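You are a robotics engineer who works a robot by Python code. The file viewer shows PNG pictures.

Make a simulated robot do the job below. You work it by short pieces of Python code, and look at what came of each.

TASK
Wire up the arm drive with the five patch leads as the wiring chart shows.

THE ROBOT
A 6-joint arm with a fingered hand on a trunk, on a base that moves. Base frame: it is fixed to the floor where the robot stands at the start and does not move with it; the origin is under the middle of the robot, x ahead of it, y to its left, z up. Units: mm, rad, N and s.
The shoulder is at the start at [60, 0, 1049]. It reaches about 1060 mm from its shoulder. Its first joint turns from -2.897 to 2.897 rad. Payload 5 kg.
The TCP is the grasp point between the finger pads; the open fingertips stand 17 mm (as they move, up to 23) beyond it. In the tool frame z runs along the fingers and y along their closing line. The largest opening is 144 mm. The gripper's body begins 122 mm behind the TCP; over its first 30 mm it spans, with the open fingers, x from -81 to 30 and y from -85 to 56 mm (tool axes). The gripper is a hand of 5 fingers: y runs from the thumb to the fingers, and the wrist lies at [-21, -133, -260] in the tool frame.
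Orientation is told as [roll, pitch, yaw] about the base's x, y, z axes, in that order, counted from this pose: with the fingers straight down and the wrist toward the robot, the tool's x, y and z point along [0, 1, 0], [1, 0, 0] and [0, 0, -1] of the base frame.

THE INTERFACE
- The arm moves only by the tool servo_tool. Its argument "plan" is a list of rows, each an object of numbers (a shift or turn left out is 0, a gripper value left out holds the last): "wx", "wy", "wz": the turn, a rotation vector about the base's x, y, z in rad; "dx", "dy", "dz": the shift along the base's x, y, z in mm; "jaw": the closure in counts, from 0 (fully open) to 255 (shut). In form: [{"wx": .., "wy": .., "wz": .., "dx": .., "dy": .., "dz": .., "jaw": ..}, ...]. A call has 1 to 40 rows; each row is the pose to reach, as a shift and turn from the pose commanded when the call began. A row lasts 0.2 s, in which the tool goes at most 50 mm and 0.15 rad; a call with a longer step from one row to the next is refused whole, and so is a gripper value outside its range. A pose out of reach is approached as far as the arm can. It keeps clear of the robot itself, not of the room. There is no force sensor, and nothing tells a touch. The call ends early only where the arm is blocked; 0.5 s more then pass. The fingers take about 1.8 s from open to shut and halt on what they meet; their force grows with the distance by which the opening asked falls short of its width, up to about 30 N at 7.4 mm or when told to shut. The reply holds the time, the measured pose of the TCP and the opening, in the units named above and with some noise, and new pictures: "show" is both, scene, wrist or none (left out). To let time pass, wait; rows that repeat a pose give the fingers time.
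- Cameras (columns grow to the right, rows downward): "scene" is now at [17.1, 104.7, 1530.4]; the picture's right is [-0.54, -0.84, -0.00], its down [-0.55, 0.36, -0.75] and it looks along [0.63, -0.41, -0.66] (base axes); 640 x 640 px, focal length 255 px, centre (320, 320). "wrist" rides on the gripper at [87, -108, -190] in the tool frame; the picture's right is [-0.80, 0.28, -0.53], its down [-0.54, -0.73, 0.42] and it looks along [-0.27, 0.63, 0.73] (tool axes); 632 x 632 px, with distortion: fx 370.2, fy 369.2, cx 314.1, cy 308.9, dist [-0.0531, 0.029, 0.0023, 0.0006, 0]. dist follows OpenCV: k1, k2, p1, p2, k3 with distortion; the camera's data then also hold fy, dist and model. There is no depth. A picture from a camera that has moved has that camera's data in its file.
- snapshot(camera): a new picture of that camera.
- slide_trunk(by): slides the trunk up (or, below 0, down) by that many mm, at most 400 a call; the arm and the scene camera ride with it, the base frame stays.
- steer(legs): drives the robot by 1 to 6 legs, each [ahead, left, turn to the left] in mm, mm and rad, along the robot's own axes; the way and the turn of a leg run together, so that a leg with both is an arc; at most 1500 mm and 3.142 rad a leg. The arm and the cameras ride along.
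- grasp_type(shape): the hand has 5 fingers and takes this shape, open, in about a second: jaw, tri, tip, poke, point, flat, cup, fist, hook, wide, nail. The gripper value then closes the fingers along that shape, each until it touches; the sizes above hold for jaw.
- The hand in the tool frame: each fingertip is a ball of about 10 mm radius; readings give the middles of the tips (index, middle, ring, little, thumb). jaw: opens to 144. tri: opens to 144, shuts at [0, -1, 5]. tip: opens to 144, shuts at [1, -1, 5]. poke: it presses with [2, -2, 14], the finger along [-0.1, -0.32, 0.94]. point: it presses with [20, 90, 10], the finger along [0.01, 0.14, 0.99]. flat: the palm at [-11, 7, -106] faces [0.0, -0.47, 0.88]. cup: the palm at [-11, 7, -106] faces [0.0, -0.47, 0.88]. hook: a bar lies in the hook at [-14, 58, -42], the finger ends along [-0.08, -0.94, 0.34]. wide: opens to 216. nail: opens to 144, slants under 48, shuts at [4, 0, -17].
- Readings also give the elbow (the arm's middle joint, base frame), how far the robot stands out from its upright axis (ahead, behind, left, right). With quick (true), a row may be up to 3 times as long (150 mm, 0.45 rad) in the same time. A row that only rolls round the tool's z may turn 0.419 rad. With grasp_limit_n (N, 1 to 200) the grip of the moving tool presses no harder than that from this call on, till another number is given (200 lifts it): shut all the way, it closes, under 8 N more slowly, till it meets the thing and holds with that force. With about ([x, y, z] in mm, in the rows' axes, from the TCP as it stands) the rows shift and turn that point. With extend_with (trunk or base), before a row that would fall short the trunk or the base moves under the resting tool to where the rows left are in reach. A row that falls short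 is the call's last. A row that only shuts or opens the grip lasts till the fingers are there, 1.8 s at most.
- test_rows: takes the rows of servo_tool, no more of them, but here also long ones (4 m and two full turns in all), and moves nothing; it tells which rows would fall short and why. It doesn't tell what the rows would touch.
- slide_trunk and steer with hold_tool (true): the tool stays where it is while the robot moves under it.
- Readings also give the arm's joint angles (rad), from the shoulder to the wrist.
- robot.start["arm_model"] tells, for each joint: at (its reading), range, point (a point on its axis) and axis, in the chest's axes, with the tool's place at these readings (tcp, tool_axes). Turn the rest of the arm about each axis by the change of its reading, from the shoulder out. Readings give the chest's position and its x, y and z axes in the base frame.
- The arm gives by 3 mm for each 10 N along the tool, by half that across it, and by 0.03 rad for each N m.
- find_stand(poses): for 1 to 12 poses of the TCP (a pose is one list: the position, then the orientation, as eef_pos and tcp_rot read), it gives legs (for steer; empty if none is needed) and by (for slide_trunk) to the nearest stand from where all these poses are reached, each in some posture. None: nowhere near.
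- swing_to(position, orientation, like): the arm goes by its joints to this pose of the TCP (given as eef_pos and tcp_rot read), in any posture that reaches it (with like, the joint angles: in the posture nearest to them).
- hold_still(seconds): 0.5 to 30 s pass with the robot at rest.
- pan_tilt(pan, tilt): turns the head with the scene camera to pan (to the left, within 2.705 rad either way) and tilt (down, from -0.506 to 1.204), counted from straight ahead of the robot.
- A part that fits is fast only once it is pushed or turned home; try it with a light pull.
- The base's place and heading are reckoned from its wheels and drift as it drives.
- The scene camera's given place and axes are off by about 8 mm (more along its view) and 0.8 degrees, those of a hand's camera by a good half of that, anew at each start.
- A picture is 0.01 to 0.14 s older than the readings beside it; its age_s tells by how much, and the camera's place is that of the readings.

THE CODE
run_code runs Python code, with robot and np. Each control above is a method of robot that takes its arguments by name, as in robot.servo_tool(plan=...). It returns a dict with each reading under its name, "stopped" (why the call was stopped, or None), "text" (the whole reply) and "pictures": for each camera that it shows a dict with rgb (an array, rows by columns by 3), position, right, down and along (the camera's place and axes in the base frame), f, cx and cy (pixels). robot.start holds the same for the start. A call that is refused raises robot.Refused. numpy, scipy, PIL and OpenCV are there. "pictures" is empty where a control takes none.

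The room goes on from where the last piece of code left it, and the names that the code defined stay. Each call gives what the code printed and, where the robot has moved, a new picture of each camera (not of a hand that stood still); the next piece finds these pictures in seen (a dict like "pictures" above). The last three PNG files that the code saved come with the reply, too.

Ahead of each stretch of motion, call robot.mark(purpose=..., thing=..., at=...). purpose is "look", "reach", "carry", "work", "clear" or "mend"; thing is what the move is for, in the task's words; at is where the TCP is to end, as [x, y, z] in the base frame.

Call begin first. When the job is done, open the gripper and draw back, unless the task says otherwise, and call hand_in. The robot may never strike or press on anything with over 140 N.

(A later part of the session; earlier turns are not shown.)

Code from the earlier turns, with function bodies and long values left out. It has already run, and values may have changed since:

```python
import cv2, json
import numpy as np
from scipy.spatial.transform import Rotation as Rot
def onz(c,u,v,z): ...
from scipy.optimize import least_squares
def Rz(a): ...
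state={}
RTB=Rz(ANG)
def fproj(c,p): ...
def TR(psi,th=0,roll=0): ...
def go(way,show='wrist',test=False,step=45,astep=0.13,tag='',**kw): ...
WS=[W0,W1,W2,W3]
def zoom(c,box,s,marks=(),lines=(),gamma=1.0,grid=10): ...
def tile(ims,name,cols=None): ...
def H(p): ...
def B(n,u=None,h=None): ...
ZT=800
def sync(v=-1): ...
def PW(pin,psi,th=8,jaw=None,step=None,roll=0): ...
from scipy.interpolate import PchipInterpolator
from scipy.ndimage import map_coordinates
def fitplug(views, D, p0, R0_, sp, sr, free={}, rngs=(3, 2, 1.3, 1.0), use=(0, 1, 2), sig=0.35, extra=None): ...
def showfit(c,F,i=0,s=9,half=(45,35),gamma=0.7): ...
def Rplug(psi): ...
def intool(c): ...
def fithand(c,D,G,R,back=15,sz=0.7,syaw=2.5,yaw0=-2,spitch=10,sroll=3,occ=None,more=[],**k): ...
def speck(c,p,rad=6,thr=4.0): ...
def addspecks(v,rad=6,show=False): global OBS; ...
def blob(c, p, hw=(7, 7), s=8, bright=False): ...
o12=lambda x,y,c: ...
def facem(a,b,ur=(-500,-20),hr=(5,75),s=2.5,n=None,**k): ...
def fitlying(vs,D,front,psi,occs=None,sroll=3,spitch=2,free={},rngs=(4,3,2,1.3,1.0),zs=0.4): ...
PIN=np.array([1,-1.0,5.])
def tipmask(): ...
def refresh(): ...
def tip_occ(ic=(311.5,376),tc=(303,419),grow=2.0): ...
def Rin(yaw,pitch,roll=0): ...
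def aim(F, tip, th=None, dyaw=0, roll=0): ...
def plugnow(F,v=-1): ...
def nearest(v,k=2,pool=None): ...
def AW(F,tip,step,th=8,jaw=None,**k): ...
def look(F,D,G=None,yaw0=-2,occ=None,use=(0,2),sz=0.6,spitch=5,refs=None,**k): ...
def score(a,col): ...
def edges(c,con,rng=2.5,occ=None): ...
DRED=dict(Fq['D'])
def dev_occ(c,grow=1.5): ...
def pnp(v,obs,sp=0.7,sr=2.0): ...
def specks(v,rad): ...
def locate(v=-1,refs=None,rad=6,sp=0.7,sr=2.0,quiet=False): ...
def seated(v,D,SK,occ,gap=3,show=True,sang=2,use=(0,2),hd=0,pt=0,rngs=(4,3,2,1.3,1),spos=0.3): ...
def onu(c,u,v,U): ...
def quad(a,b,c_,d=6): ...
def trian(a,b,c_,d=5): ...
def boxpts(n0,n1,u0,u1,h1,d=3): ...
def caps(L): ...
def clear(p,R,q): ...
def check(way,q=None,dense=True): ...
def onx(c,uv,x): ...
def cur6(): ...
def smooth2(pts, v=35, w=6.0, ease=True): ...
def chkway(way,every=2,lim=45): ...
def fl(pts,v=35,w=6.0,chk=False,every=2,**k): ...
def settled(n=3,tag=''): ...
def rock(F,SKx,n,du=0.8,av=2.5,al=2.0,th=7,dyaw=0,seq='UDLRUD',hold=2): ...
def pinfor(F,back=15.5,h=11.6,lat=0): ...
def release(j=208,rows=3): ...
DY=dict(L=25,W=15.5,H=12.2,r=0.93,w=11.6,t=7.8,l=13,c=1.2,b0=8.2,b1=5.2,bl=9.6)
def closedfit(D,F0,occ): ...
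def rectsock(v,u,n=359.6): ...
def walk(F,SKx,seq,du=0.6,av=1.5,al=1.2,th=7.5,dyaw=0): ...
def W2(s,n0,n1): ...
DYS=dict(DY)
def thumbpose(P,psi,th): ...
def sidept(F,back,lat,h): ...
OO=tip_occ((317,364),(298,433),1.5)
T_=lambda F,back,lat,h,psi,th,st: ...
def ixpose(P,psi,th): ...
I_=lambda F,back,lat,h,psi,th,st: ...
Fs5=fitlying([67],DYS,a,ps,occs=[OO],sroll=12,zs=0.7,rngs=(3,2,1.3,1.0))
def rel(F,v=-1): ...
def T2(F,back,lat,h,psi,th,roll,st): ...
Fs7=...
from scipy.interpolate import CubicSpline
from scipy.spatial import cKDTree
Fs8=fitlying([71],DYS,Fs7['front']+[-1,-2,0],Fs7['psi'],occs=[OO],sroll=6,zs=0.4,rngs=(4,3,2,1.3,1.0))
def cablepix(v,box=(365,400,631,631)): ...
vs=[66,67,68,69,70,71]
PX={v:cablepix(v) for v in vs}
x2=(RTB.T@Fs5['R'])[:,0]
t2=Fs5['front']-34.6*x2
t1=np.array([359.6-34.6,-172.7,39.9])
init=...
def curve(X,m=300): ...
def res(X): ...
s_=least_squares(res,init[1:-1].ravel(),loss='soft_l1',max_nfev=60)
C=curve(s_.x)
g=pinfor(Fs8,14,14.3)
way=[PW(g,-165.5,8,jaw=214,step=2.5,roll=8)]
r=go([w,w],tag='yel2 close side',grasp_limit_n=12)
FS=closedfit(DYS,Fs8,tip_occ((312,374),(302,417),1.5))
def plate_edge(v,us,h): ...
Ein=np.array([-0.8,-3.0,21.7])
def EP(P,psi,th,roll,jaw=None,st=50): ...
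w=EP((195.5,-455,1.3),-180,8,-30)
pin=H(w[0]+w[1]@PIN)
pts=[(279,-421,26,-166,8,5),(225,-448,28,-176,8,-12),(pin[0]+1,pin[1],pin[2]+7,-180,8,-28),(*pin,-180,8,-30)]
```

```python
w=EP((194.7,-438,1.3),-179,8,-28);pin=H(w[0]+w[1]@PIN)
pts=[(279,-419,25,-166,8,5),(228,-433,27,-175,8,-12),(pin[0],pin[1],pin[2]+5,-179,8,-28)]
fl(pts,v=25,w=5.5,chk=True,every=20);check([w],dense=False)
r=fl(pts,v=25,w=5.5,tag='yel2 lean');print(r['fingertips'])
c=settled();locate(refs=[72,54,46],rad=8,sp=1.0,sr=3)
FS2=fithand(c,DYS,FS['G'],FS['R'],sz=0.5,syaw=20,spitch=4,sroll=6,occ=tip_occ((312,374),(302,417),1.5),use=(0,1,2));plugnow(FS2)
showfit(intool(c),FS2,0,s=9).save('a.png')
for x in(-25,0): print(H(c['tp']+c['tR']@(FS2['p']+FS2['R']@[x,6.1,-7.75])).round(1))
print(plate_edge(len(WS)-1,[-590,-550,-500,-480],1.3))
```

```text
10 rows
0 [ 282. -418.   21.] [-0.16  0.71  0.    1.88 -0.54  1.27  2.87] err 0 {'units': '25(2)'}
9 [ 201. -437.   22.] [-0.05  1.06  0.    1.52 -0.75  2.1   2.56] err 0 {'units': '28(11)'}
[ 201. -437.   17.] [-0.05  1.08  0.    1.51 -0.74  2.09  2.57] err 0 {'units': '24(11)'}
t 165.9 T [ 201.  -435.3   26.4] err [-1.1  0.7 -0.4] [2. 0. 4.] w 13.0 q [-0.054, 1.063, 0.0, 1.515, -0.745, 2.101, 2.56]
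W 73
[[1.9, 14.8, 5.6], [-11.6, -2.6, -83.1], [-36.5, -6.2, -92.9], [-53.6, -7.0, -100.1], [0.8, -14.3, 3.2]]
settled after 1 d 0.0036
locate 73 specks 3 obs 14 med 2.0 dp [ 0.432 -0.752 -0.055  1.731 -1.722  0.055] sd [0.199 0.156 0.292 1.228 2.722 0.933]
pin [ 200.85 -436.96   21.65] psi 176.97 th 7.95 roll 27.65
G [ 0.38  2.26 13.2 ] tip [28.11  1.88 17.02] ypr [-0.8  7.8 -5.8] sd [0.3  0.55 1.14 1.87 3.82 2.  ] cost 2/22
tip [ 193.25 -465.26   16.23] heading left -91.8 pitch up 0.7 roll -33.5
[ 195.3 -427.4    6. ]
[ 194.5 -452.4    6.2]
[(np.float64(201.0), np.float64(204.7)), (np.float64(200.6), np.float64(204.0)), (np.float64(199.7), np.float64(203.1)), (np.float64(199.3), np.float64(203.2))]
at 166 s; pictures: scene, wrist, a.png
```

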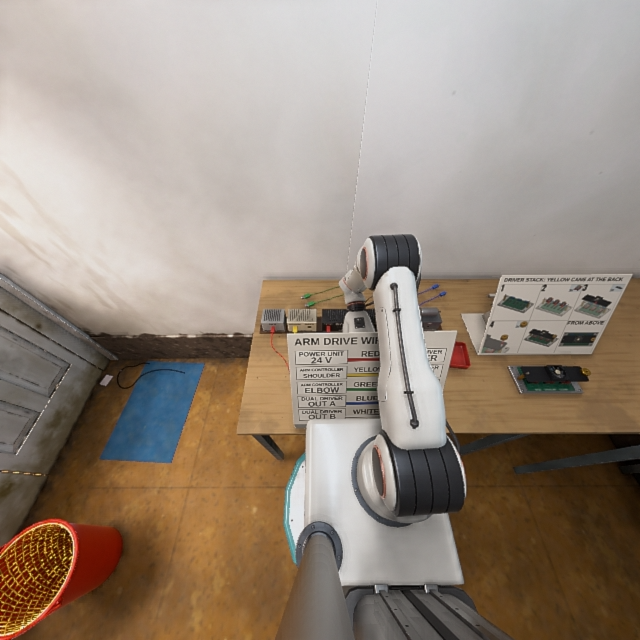

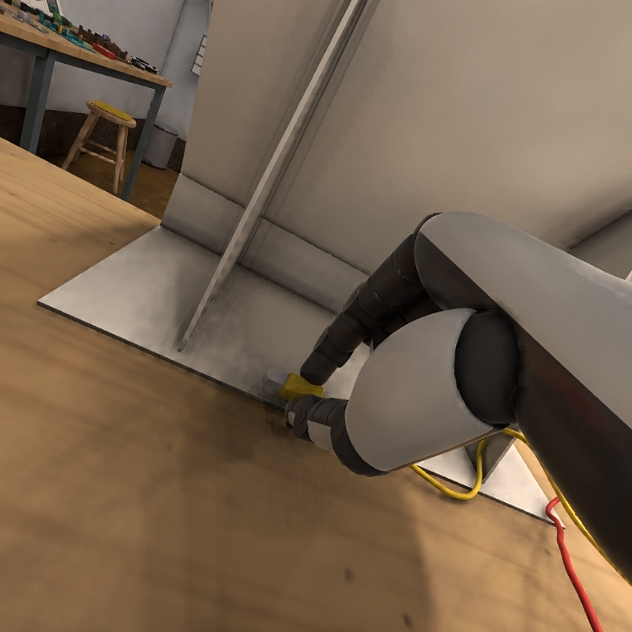

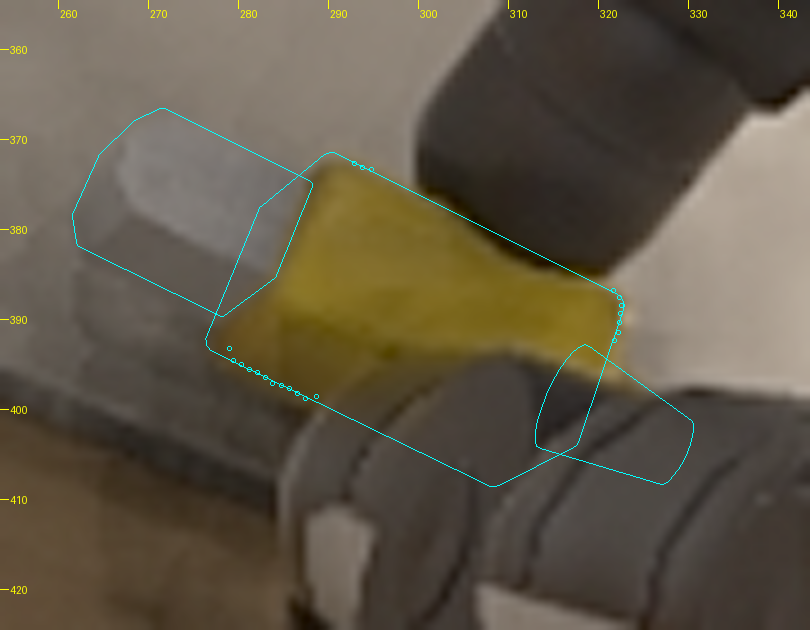

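```python
sync();a=cur6();print(np.round(a,1))
P_=lambda dn,dh,jaw,st:PW((a[0]+dn,a[1],a[2]+dh),a[3],a[4],jaw=jaw,step=st,roll=a[5]-1)
state['jaw']=None
r=go([P_(0,-5.2,255,2.6)],tag='yel2 set',show='none')
state['jaw']=None
r=go([P_(0,-5.2,223,3),P_(0.5,-5.2,223,3),P_(1.5,-5.0,223,3),P_(14,-4.6,223,3.2)],tag='yel2 lay');print(r['fingertips'])
c=settled();locate(refs=[73],rad=8,sp=1.0,sr=3)
zoom(c,(260,340,360,440),9,gamma=0.7).save('a.png')
```

```text
[ 200.8 -437.    21.7 -178.8    8.   -27.9]
t 166.9 T [ 200.9 -435.    22.4] err [-1.4  0.5  1.3] [-4.  3.  3.] w 13.0 q [-0.054, 1.091, 0.0, 1.489, -0.761, 2.129, 2.546]
t 169.2 T [ 214.2 -432.7   22.2] err [-1.6  2.9  0.5] [-4.  3.  1.] w 18.8 q [-0.054, 1.117, 0.0, 1.429, -0.794, 2.183, 2.515]
W 74
[[1.1, 17.4, 5.1], [-11.6, -2.6, -83.1], [-36.5, -6.2, -92.9], [-53.6, -7.0, -100.1], [1.1, -14.3, 2.8]]
settled after 1 d 0.0081
locate 74 specks 4 obs 16 med 0.64 dp [ 0.954 -1.474  0.115 -0.056 -2.141  0.318] sd [0.145 0.147 0.214 1.051 2.26  0.849]
pin [ 214.43 -436.74   17.11] psi 176.63 th 8.25 roll 28.66
at 169 s; pictures: scene, wrist, a.png
```

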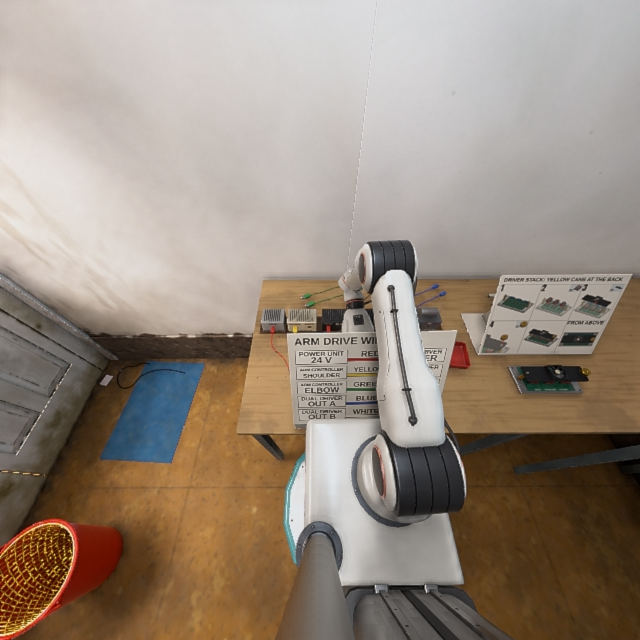

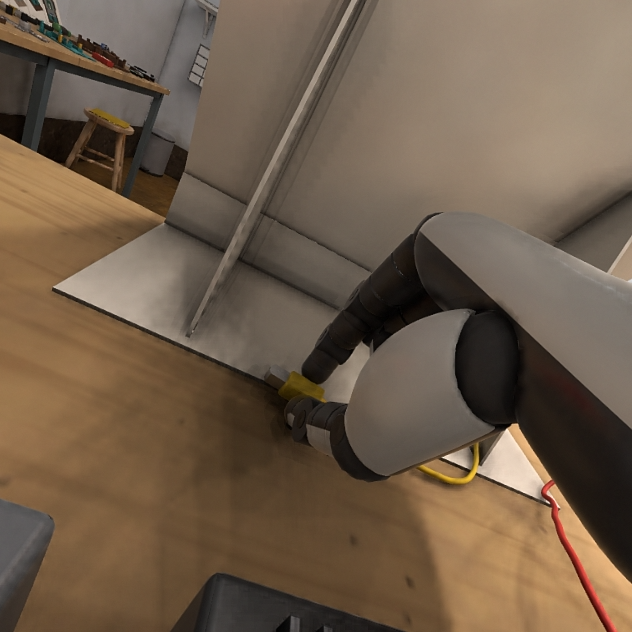

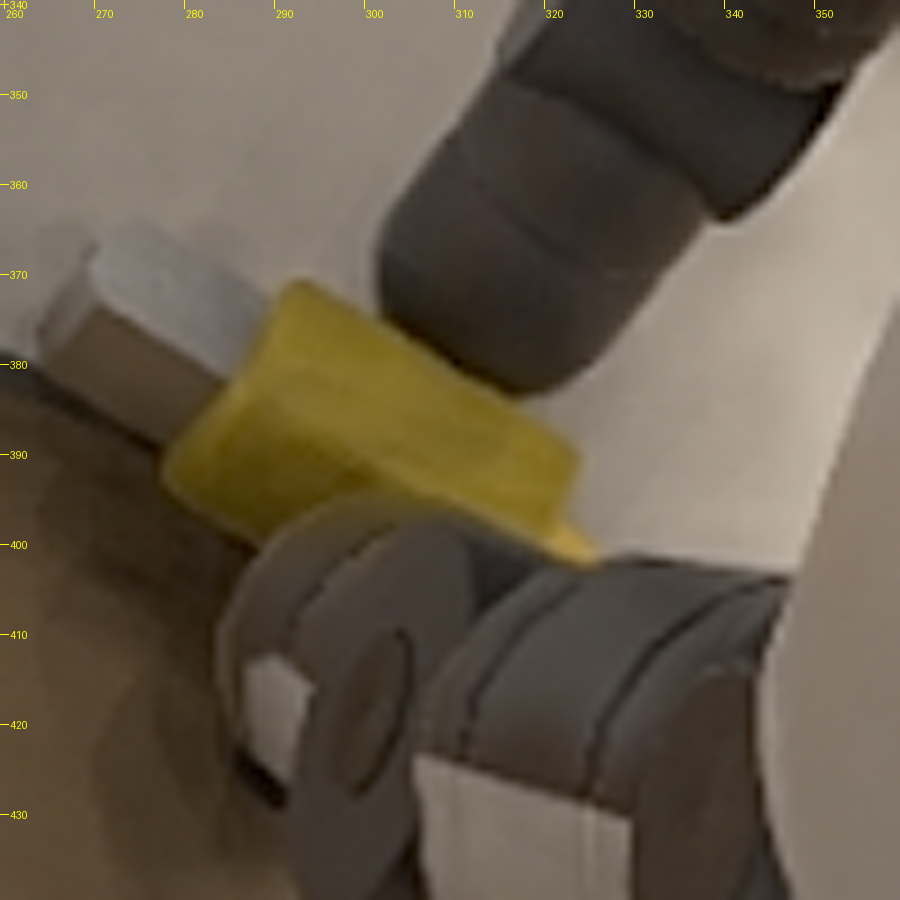

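```python
c=WS[74];best=[]
for r0 in(0,-15,-30,-45):
    Rr=Rplug(-179)@Rot.from_rotvec([np.radians(r0),0,0]).as_matrix();hh=-1.7+7.75*np.cos(np.radians(r0))+6.1*abs(np.sin(np.radians(r0)))
    P0=onz(c,285,381,ZT+hh)
    F=fitplug([(c,tip_occ((314,371),(302,417),1.5))],DYS,P0,Rr,[5,5,1],[8,3,10],rngs=(4,3,2,1.3,1))
    X=RTB.T@F['R'];print(r0,H(F['p']).round(1),'psi %.1f pitch %.1f roll %.1f'%(np.degrees(np.arctan2(X[1,0],X[0,0]))-90,np.degrees(np.arcsin(X[2,0])),np.degrees(np.arcsin(X[2,1]))),F['cost'],F['n']);best.append(F)
def wire(c,F,s=9,half=(45,35)):
    D=F['D'];L_=[]
    for (x0,x1,w,t) in((-D['L'],0,D['W'],D['H']),(0,D['l']-1,D.get('w',D.get('d')),D.get('t',D.get('d')))):
        V=np.array([[x,y,z] for x in(x0,x1) for y,z in((w/2,t/2),(-w/2,t/2),(-w/2,-t/2),(w/2,-t/2))]);uv=fproj(c,V@F['R'].T+F['p'])
        L_+=[uv[[0,1,2,3,0]],uv[[4,5,6,7,4]]]+[uv[[i,i+4]] for i in range(4)]
    m=fproj(c,F['p']-F['R'][:,0]*8)[0];return zoom(c,(m[0]-half[0],m[1]-half[1],m[0]+half[0],m[1]+half[1]),s,lines=L_,gamma=0.65)
tile([wire(c,F,8,(40,30)) for F in best],'a.png',cols=2)
```

```text
0 [ 197.6 -447.4    6.3] psi -191.1 pitch 1.5 roll -1.0 4.258947359379063 34
-15 [ 199.4 -448.2    7.5] psi -189.2 pitch 2.8 roll -13.1 5.774806874614842 39
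-30 [ 200.4 -448.6    8.2] psi -187.9 pitch 3.4 roll -16.6 8.938427153426534 38
-45 [ 200.4 -448.6    8.2] psi -186.6 pitch 3.9 roll -19.1 18.027672095774566 39
at 169 s; pictures: a.png
```

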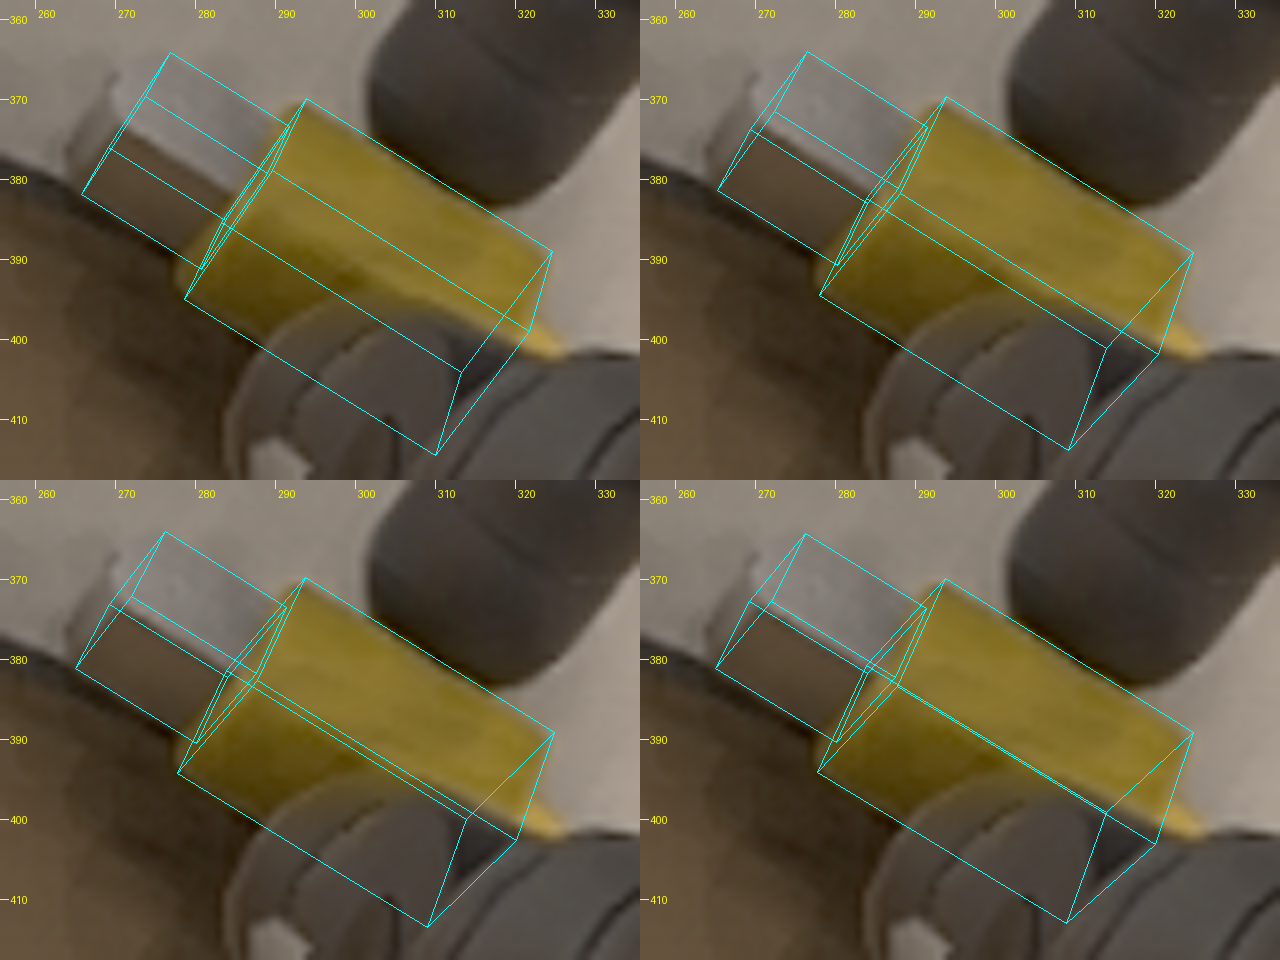

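```python
best=[]
for r0,hh in((0,4.4),(0,7.4),(-15,6),(15,6)):
    Rr=Rplug(-184)@Rot.from_rotvec([np.radians(r0),0,0]).as_matrix()
    P0=onz(c,284.5,381,ZT+hh)
    F=fitplug([(c,tip_occ((314,371),(302,417),1.5))],DY,P0,Rr,[5,5,1],[3,2,10],rngs=(4,3,2,1.3,1))
    X=RTB.T@F['R'];print(r0,H(F['p']).round(1),'psi %.1f pitch %.1f roll %.1f'%(np.degrees(np.arctan2(X[1,0],X[0,0]))-90,np.degrees(np.arcsin(X[2,0])),np.degrees(np.arcsin(X[2,1]))),F['cost'],F['n']);best.append(F)
tile([wire(c,F,8,(40,30)) for F in best],'a.png',cols=2)
zoom(c,(255,355,335,415),14,gamma=0.55).save('b.png')
```

```text
0 [ 196.4 -447.7    5.6] psi -192.6 pitch -0.3 roll -5.1 19.04950930462818 39
0 [ 200.4 -448.3    8.3] psi -192.3 pitch 0.5 roll -3.9 8.260538733728827 36
-15 [ 197.4 -447.     6.1] psi -190.4 pitch 1.9 roll -15.0 2.363915060601146 34
15 [ 201.7 -447.3    7.4] psi -185.4 pitch -2.3 roll 12.0 8.920419678067592 19
at 169 s; pictures: a.png, b.png
```

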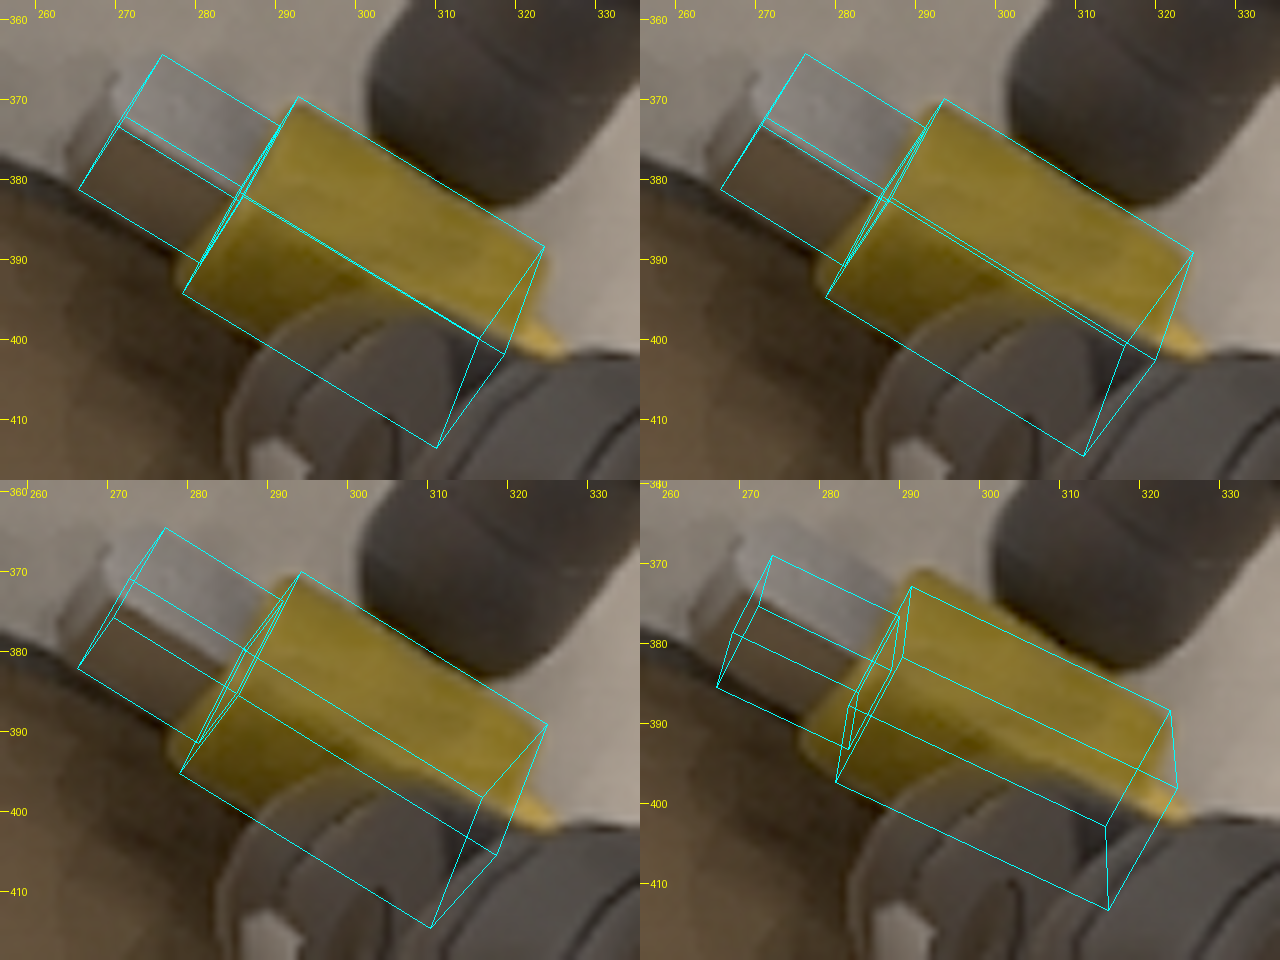

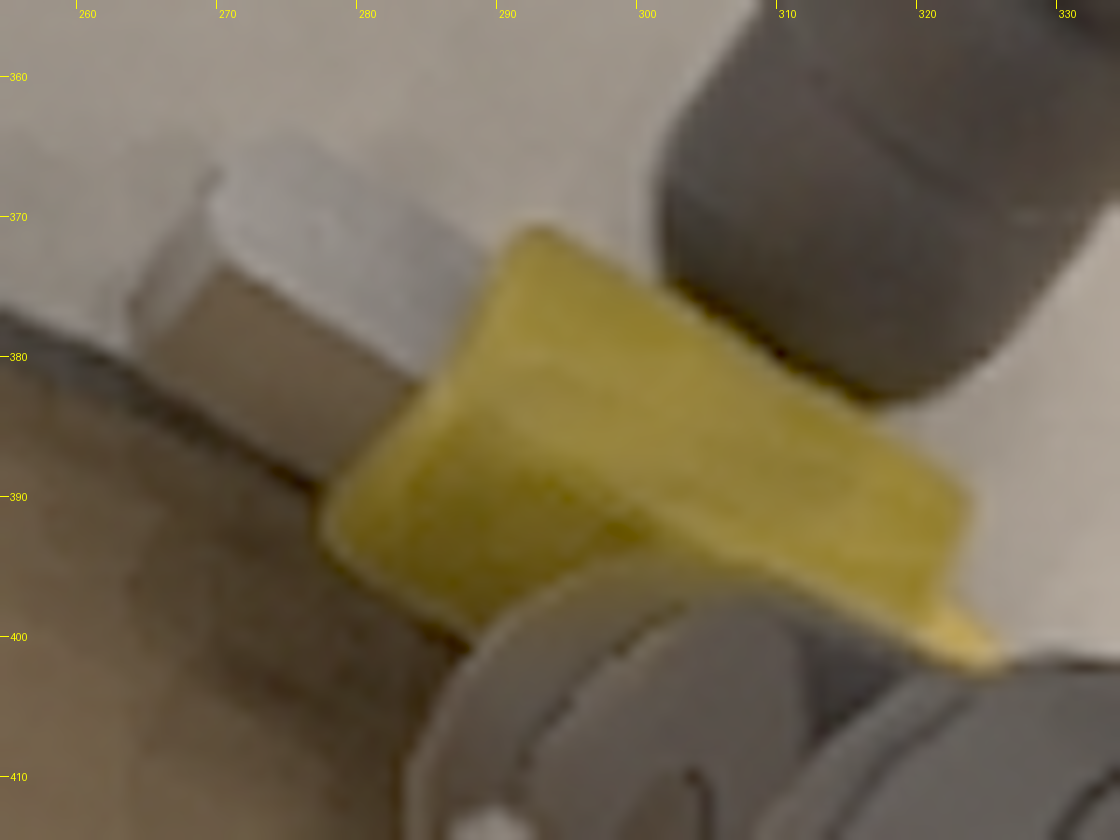

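```python
def cornerfit(c,D,obs,P0,R0_,sh=1.5):
    def un(x): return P0+x[:3],R0_@Rot.from_rotvec(np.radians(x[3:])).as_matrix()
    def f(x):
        p,R=un(x);V=np.array([o[0](D) for o in obs]);return np.r_[(fproj(c,V@R.T+p)-np.array([o[1] for o in obs])).ravel()/0.6,x[2]/sh]
    s=least_squares(f,np.zeros(6));p,R=un(s.x);X=RTB.T@R
    print(H(p).round(1),'psi %.1f pitch %.1f roll %.1f'%(np.degrees(np.arctan2(X[1,0],X[0,0]))-90,np.degrees(np.arcsin(X[2,0])),np.degrees(np.arcsin(X[2,1]))),'cost %.1f'%(2*s.cost));return dict(D=D,p=p,R=R)
bx=lambda x,sy,sz:(lambda D:np.array([x*D['L']+(0.3 if x else -0.3),sy*(D['W']/2-0.3),sz*(D['H']/2-0.3)]))
sx=lambda sy,sz:(lambda D:np.array([D['l']-1.8,sy*D['w']/2,sz*D['t']/2]))
obs=[(bx(0,-1,1),(292.3,370.7)),(bx(0,1,1),(286,383)),(bx(0,1,-1),(277.2,391.5)),(bx(-1,-1,1),(324,389.7)),(sx(1,1),(270.5,373.5)),(sx(1,-1),(264.2,380)),(sx(-1,1),(275.5,364.8))]
out=[cornerfit(c,D,obs,onz(c,284.5,381,ZT+7.5),Rplug(-184)) for D in(DY,DYS)]
tile([wire(c,F,9,(40,30)) for F in out],'a.png',cols=2)
```

```text
[ 200.4 -449.4    8.4] psi -193.2 pitch 1.6 roll -6.2 cost 32.2
[ 200.8 -449.8    8.7] psi -187.8 pitch 3.6 roll -26.0 cost 11.6
at 169 s; pictures: a.png
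```

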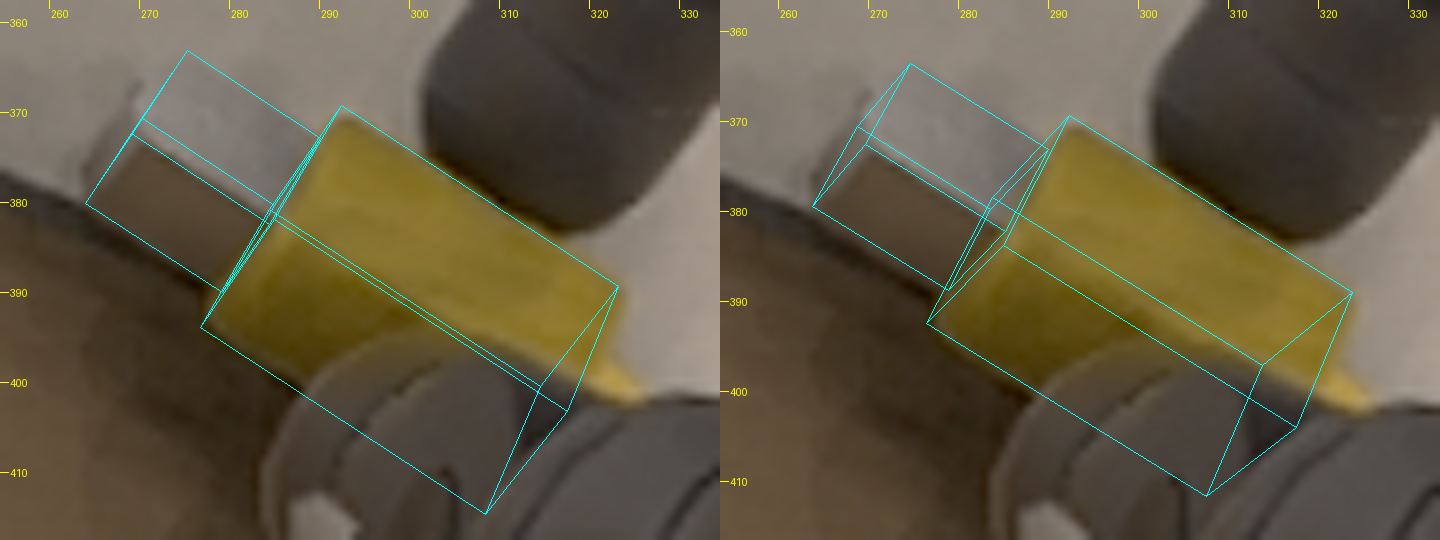

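```python
NS=34;LC=408.0;DS=LC/NS;RB=24.0
def skew(v):
    v=np.atleast_2d(v);S=np.zeros((len(v),3,3));S[:,0,1]=-v[:,2];S[:,0,2]=v[:,1];S[:,1,0]=v[:,2];S[:,1,2]=-v[:,0];S[:,2,0]=-v[:,1];S[:,2,1]=v[:,0];return S
def boxsd(P,lo,hi):
    c=(lo+hi)/2;q=np.abs(P-c)-(hi-lo)/2;o=np.maximum(q,0);dn=np.linalg.norm(o,axis=1);k=q.argmax(1);n=o/np.maximum(dn,1e-9)[:,None];ins=dn==0
    n[ins]=np.eye(3)[k[ins]];return np.where(ins,q.max(1),dn),n*np.sign(P-c+1e-12)
BOXES=[(np.array(a,float),np.array(b,float)) for a,b in[((359.6,-484,-50),(425,-50,72)),((359.6,-724,-50),(425,-484,70)),((372,-712,-50),(412,-526,103)),((353.5,-745,-50),(431,-35,10.3)),((0,-607,-50),(199,-186,1.3)),((205,-805,-50),(312,-665,28)),((655,-1500,-50),(900,200,2000))]]
def obst(P):
    out=[(P[:,2]+1.7,np.tile([0,0,1.],(len(P),1)))]
    for lo,hi in BOXES: out.append(boxsd(P,lo,hi))
    for u0 in(-272,-522):
        e=np.array([261,58.])/np.hypot(261,58);a=(P[:,0]-188)*e[0]+(P[:,2]-1)*e[1];b=np.abs(P[:,1]-u0)-3;sg=np.sign(P[:,1]-u0+1e-9)
        A,Bb=np.maximum(a,0),np.maximum(b,0);d=np.hypot(A,Bb);ins=d==0;n=np.c_[A*e[0],Bb*sg,A*e[1]]/np.maximum(d,1e-9)[:,None]
        n[ins]=np.where((a>b)[ins,None],np.array([e[0],0,e[1]]),np.c_[0*sg,sg,0*sg][ins]);out.append((np.where(P[:,2]>262,99,np.where(ins,np.maximum(a,b),d)),n))
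    return out
class Rod:
    # frames: x along the cable from plug 1 to plug 2; last frame is plug 2 (x = its heading)
    def __init__(s,tail,R1,turn,EI=1500,gam=1.0,w=0.002,D=None,mu=0.3):
        s.EI,s.gam,s.w,s.D,s.mu=EI,gam,w,D or DY,mu;s.turn=turn
        sm=(np.arange(NS)+0.5)*DS;ang=turn*np.clip((sm-(LC-np.pi*RB)/2)/RB,0,np.pi);ang=np.r_[0,ang,turn*np.pi]
        s.k0=Rot.from_rotvec(np.c_[0*ang[1:],0*ang[1:],np.diff(ang)]);s.hold(tail,R1);s.R=s.R0@Rot.from_rotvec(np.c_[0*ang[1:],0*ang[1:],ang[1:]]).as_matrix();s.anch=None;s.end=None
    def hold(s,tail,R1): s.x0=np.array(tail,float);s.R0=R1@Rz(np.pi)
    def geo(s,R=None):
        R=s.R if R is None else R;X=s.x0+np.cumsum(DS*R[:NS,:,0],0);D=s.D;b=D['bl']
        loc=np.array([[x,y*D['W']/2,z*D['H']/2] for x in(b,b+D['L']) for y in(-1,1) for z in(-1,1)]+[[b+D['L']+D['l'],y*D.get('w',4)/2,z*D.get('t',4)/2] for y in(-1,1) for z in(-1,1)]+[[b+D['L']*0.55,0,0]])
        return X,loc@R[NS].T
    def terms(s,R,hess=True):
        X,A=s.geo(R);n=NS+1;Rp=np.r_[s.R0[None],R[:-1]];Rr=Rp@s.k0.as_matrix();e=Rot.from_matrix(np.transpose(Rr,(0,2,1))@R).as_rotvec()
        K=np.tile([s.gam,1,1],(n,1))*s.EI/DS;K[[0,-1]]*=2;E=0.5*(K*e*e).sum();Ke=K*e
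        P=np.r_[X,X[-1]+A];rad=np.r_[np.full(NS,2.),np.zeros(13)];F=np.zeros((len(P),3));Hp=np.zeros((len(P),3,3));wt=np.r_[np.full(NS,s.w*DS),np.zeros(12),1.0];E+=wt@P[:,2];F[:,2]+=wt;Nn=np.zeros(len(P));kc=1.5
        for d,nn in obst(P):
            p=np.minimum(d-rad,0);p[-1]=0;E+=0.5*kc*(p*p).sum();F+=kc*p[:,None]*nn;Hp+=kc*(p<0)[:,None,None]*nn[:,:,None]*nn[:,None,:];Nn-=kc*p
        dd=X[:,None]-X[None];dn=np.linalg.norm(dd,axis=2)+np.where(np.abs(np.arange(NS)[:,None]-np.arange(NS))<4,99,0)
        for i,j in zip(*np.nonzero(dn<9)):
            p=dn[i,j]-9;E+=0.25*0.3*p*p;F[i]+=0.3*p*dd[i,j]/dn[i,j];Hp[i]+=0.6*np.eye(3)
        if s.anch is not None:
            d=P-s.anch[0];q=np.sqrt((d*d).sum(1)+0.3**2);f=s.mu*s.anch[1];E+=(f*q).sum();F+=(f/q)[:,None]*d;Hp+=(f/q)[:,None,None]*np.eye(3)
        if s.end is not None:
            d=X[-1]-s.end[0];E+=0.5*(d*d).sum();F[NS-1]+=d;Hp[NS-1]+=np.eye(3);er=Rot.from_matrix(R[NS]@s.end[1].T).as_rotvec();Ke_=s.end[1]@np.diag([s.end[2],3000,3000])@s.end[1].T;E+=0.5*er@Ke_@er
        s.P,s.Nn=P,Nn
        if not hess: return E
        m=np.einsum('nij,nj->ni',R,Ke-0.5*np.cross(e,Ke));g=m.copy();g[:-1]-=m[1:];Kw=np.einsum('nij,nj,nkj->nik',R,K,R);Hh=np.zeros((n,3,n,3))
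        for i in range(n):
            Hh[i,:,i]+=Kw[i]
            if i: Hh[i-1,:,i-1]+=Kw[i];Hh[i,:,i-1]-=Kw[i];Hh[i-1,:,i]-=Kw[i]
        J=np.zeros((len(P),3,n,3));S=-skew(DS*R[:NS,:,0]);mask=np.arange(NS)[None]<=np.arange(len(P))[:,None];J[:,:,:NS]=mask[:,None,:,None]*np.transpose(S,(1,0,2))[None];J[NS:,:,NS]=-skew(A)
        if s.end is not None: g[NS]+=Ke_@er;Hh[NS,:,NS]+=Ke_;s.tq=-(Ke_@er)@R[NS][:,0];s.fe=-(X[-1]-s.end[0])
        J=J.reshape(len(P),3,3*n);Jf=J.reshape(-1,3*n);return E,g.ravel()+Jf.T@F.ravel(),Hh.reshape(3*n,3*n)+Jf.T@(Hp@J).reshape(-1,3*n)
    def solve(s,it=25,fric=True):
        lam=3.0
        for k in range(it):
            E,g,Hh=s.terms(s.R)
            for t in range(10):
                d=-np.linalg.solve(Hh+lam*np.eye(len(g)),g).reshape(-1,3);mx=np.abs(d).max();d*=min(1,0.12/mx);R=Rot.from_rotvec(d).as_matrix()@s.R;E2=s.terms(R,False)
                if E2<E: s.R=R;lam=max(lam/3,0.05);break
                lam*=5
            else: break
            if E-E2<1e-4: break
        s.terms(s.R,False);s.anch=(s.P.copy(),np.minimum(s.Nn,1.5)) if fric else None;return s
    def plug(s):
        X=s.R[NS];f=s.P[NS-1]+X[:,0]*(s.D['bl']+s.D['L'])
        return np.r_[f,np.degrees([np.arctan2(X[1,0],X[0,0])-np.pi/2,np.arcsin(X[2,0]),np.arctan2(X[2,1],X[2,2])])].round(1)
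def Rt(psi,pitch=0,roll=0): return Rz(np.radians(psi+90))@Rot.from_rotvec([0,-np.radians(pitch),0]).as_matrix()@Rot.from_rotvec([np.radians(roll),0,0]).as_matrix()
def carry(rod,pts,step=15,back=19,log=None,it=12):
    pts=np.array(pts,float);d=np.diff(pts,axis=0);L=np.maximum(np.linalg.norm(d[:,:3],axis=1),np.abs(d[:,3])*1.5)+1e-6;ss=np.r_[0,np.cumsum(L)];f=PchipInterpolator(ss,pts)
    for a in f(np.linspace(0,ss[-1],int(ss[-1]/step)+2))[1:]:
        R=Rt(a[3]);rod.hold(a[:3]-back*R[:,0],R);rod.solve(it)
        if log is not None: log.append((a,rod.P.copy(),rod.plug()))
    for k in range(3): rod.solve(it)
    return rod
import copy,time
c=WS[11];res_=[]
t0=time.time()
for EI,w in((400,0.002),(1000,0.002),(2500,0.002),(1000,0.006),(2500,0.006)):
    r_=Rod((143,-835,800),Rt(-92),1,EI=EI,w=w,D=DRED);r_.hold((280,-579,585),Rt(-92));sv=BOXES[:];r_.solve(200,fric=False)
    print(EI,w,r_.plug(),time.time()-t0);res_.append(r_)
tile([zoom(c,(210,380,380,530),3.5,lines=[fproj(c,B(r_.P[:NS]))],grid=50) for r_ in res_],'a.png',cols=3)
```

```text
400 0.002 [ 260.  -580.   148.5 -181.4  -90.    49.1] 0.7244265079498291
1000 0.002 [ 247.2 -581.1  158.5 -146.7  -89.9  121. ] 1.3969123363494873
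2500 0.002 [ 227.  -586.7  178.6 -173.2  -88.3   88.4] 1.9156184196472168
1000 0.006 [ 256.1 -581.9  151.7 -205.9  -89.9   59.1] 2.7506725788116455
2500 0.006 [ 241.5 -588.   165.5 -177.1  -89.    90.1] 3.2945802211761475
at 169 s; pictures: a.png
```

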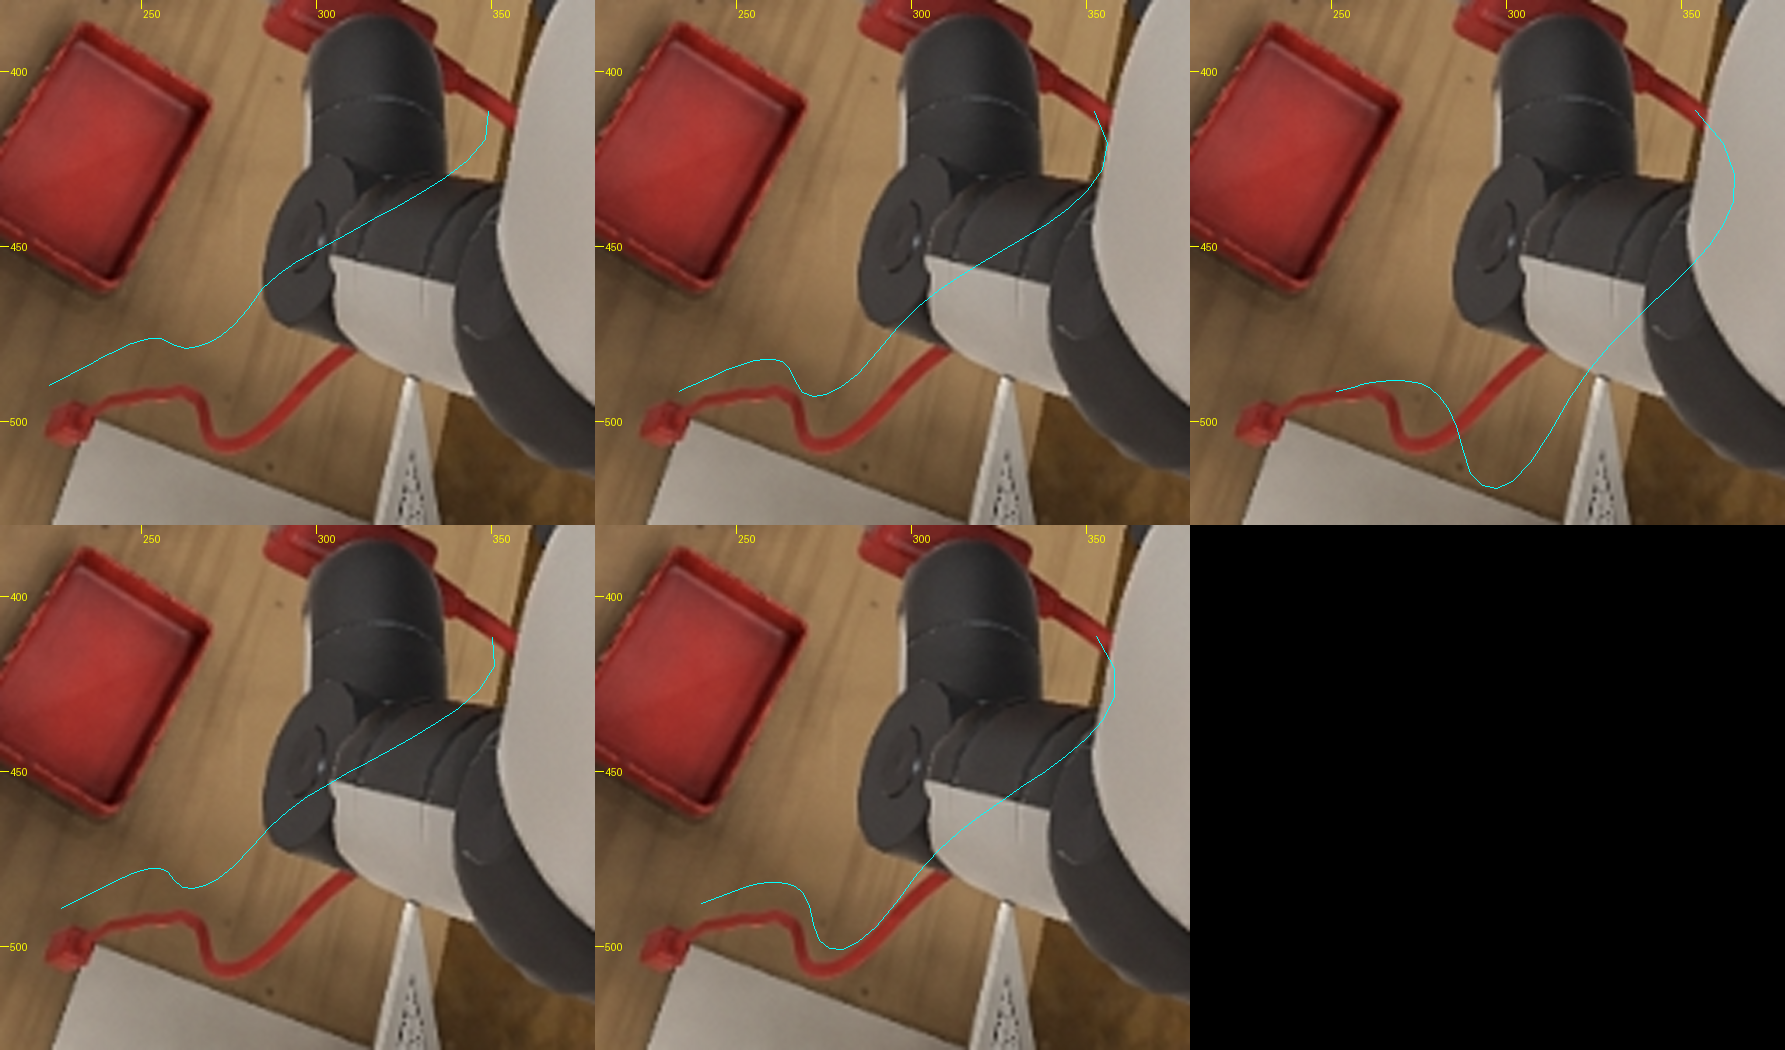

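```python
def moveend(rod,pts,step=12,it=12,kroll=3000,log=None):
    # pts: plug-2 front (n,u,h), psi, roll ; starts from the present state
    a=rod.plug();pts=np.array(pts,float);a0=np.r_[a[:4],a[5]]
    for k in(3,4): a0[k]+=360*np.round((pts[0][k]-a0[k])/360)
    pts=np.r_[[a0],pts];d=np.diff(pts,axis=0);L=np.maximum(np.linalg.norm(d[:,:3],axis=1),np.abs(d[:,3:]).max(1))+1e-6;ss=np.r_[0,np.cumsum(L)]
    for t in np.r_[np.linspace(0,ss[-1],int(ss[-1]/step)+2)[1:],[ss[-1]]*3]:
        a=np.array([np.interp(t,ss,pts[:,k]) for k in range(5)]);R=Rt(a[3],0,a[4]);rod.end=(a[:3]-R[:,0]*(rod.D['L']+rod.D['bl']),R,kroll);rod.solve(it)
        if log is not None: log.append((a,rod.P.copy(),rod.plug(),rod.tq))
    return rod
def free(rod,n=12):
    rod.end=None
    for k in range(n): rod.solve(15)
    return rod
YP=[(278,-481,4.4,-182),(276,-479,47,-178),(282,-445,177,-155),(286,-330,224,-120),(290,-205,152,-95),(303,-174,58,-89),(344,-172.7,39.9,-90)]
RY={};t0=time.time()
for EI,w,gam in((1500,0.002,0.5),(1500,0.002,1),(1500,0.002,3),(2500,0.006,1),(2500,0.006,3)):
    R1=Rt(-182);r_=Rod(np.array(YP[0][:3])-19*R1[:,0],R1,-1,EI=EI,w=w,gam=gam);r_.solve(30);r_.solve(10);p0=r_.plug()
    carry(r_,YP);p1=r_.plug()
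    moveend(r_,[(*p1[:2],12,p1[3],p1[5]),(321,-411,9,-145,-90),(290.7,-428,6.3,-163,-90)])
    RY[(EI,w,gam)]=r_;print(EI,w,gam,p0,p1,'torque %.1f'%r_.tq,'force',r_.fe.round(2),'%.0fs'%(time.time()-t0))
tile([zoom(WS[68],(360,400,632,632),2.0,gamma=0.8,grid=50,lines=[fproj(WS[68],B(r_.P[8:NS-4]))]) for r_ in RY.values()],'a.png',cols=3)
```

```text
1500 0.002 0.5 [ 325.8 -498.3    4.3 -182.     0.4    0. ] [ 314.2 -438.7    4.3 -163.2    0.5   -0. ] torque -5.9 force [-0.34  0.25  0.39] 3s
1500 0.002 1 [ 325.8 -498.3    4.3 -182.     0.4    0. ] [ 306.5 -427.9    4.3 -165.5    0.5   -0. ] torque -11.3 force [-0.17  0.09  0.39] 6s
1500 0.002 3 [ 325.8 -498.3    4.3 -182.     0.4    0. ] [ 302.7 -405.7    4.3 -159.6    0.5   -0.3] torque -13.4 force [-0.01 -0.18  0.4 ] 10s
2500 0.006 1 [ 325.8 -498.3    4.4 -182.     1.    -0. ] [ 307.5 -444.5    4.4 -178.7    1.1   -0.2] torque -19.0 force [-0.62  0.22  0.5 ] 14s
2500 0.006 3 [ 325.8 -498.3    4.4 -182.     1.    -0. ] [ 303.1 -385.     4.4 -158.4    1.1   -0.3] torque -23.9 force [ 0.05 -0.44  0.5 ] 16s
at 169 s; pictures: a.png
```

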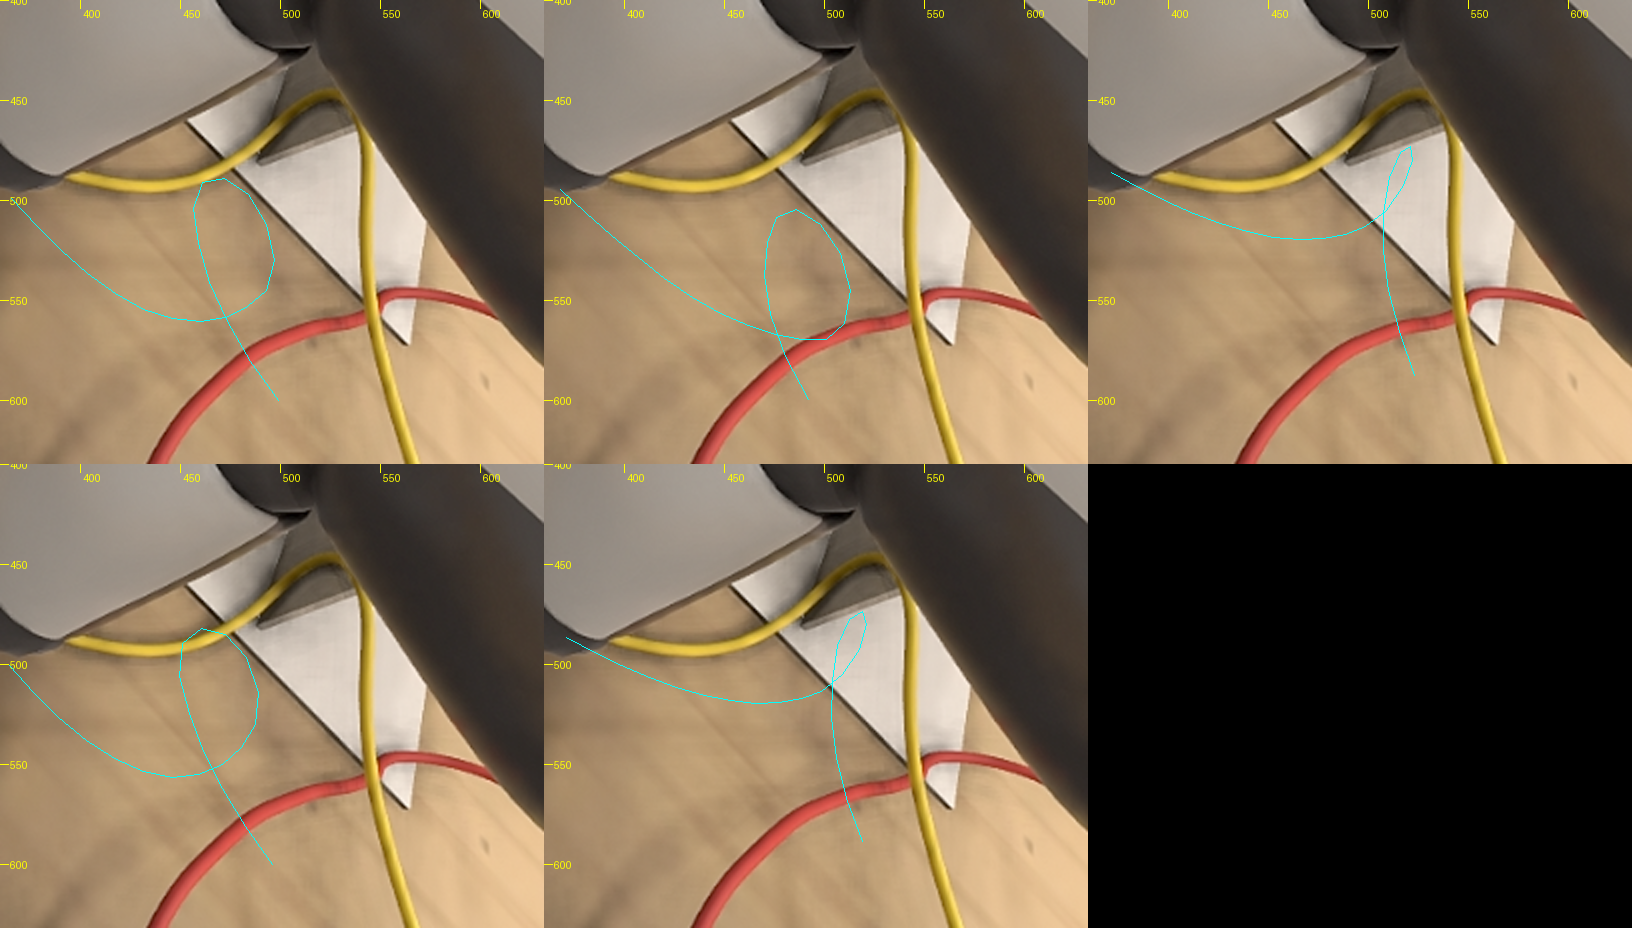

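```python
def fiterr(r_,vs=(66,67,68,69,70,71)):
    Pp=CubicSpline(np.arange(NS+1),np.r_[[r_.x0],r_.P[:NS]])(np.linspace(0,NS,400));return np.mean(np.concatenate([cKDTree(fproj(WS[v],B(Pp))).query(PX[v])[0] for v in vs]))
ims=[];RZ={}
for key in[(1500,0.002,1),(1500,0.002,3),(2500,0.006,1)]:
    r_=copy.deepcopy(RY[key]);cur_=-90
    for roll in(-135,-180,-225,-270,-315,-360):
        moveend(r_,[(290.7,-428,9 if roll%90 else 6.3,-163,roll)]);print(key,roll,'tq %.1f'%r_.tq,r_.fe.round(2),'err %.1f'%fiterr(r_),'hmax %.0f'%r_.P[8:NS,2].max());RZ[key+(roll,)]=copy.deepcopy(r_)
        if roll%90==0: ims.append(zoom(WS[68],(360,400,632,632),1.7,gamma=0.8,grid=50,lines=[fproj(WS[68],B(r_.P[4:NS-4]))]))
tile(ims,'a.png',cols=3)
```

```text
(1500, 0.002, 1) -135 tq -17.8 [-0.17  0.12  0.94] err 37.1 hmax 12
(1500, 0.002, 1) -180 tq -16.5 [-0.12  0.01  1.23] err 19.9 hmax 38
(1500, 0.002, 1) -225 tq -21.8 [-0.13  0.03  0.97] err 19.0 hmax 41
(1500, 0.002, 1) -270 tq -24.1 [-0.16 -0.02  0.42] err 14.7 hmax 45
(1500, 0.002, 1) -315 tq -15.2 [ 0.22 -0.38  0.97] err 6.4 hmax 8
(1500, 0.002, 1) -360 tq -19.9 [ 0.16 -0.26  1.29] err 6.1 hmax 11
(1500, 0.002, 3) -135 tq -24.0 [-0.1   0.02  0.95] err 27.4 hmax 38
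(1500, 0.002, 3) -180 tq -32.8 [-0.17  0.17  1.26] err 29.2 hmax 42
(1500, 0.002, 3) -225 tq -26.5 [ 0.22 -0.2   0.99] err 14.1 hmax 42
(1500, 0.002, 3) -270 tq -22.7 [ 0.13 -0.1   0.41] err 8.7 hmax 33
(1500, 0.002, 3) -315 tq -21.0 [0.05 0.45 0.95] err 16.2 hmax 39
(1500, 0.002, 3) -360 tq 1.0 [0.19 0.69 1.16] err 33.3 hmax 16
(2500, 0.006, 1) -135 tq -27.7 [-0.51  0.2   1.1 ] err 34.3 hmax 8
(2500, 0.006, 1) -180 tq -28.1 [-0.14 -0.05  1.53] err 25.4 hmax 33
(2500, 0.006, 1) -225 tq -36.5 [-0.17  0.01  1.12] err 26.5 hmax 37
(2500, 0.006, 1) -270 tq -40.3 [-0.28  0.11  0.51] err 27.4 hmax 40
(2500, 0.006, 1) -315 tq -43.5 [-0.32  0.17  1.1 ] err 26.7 hmax 36
(2500, 0.006, 1) -360 tq -32.9 [-0.43  0.26  1.58] err 10.5 hmax 13
at 169 s; pictures: a.png
```

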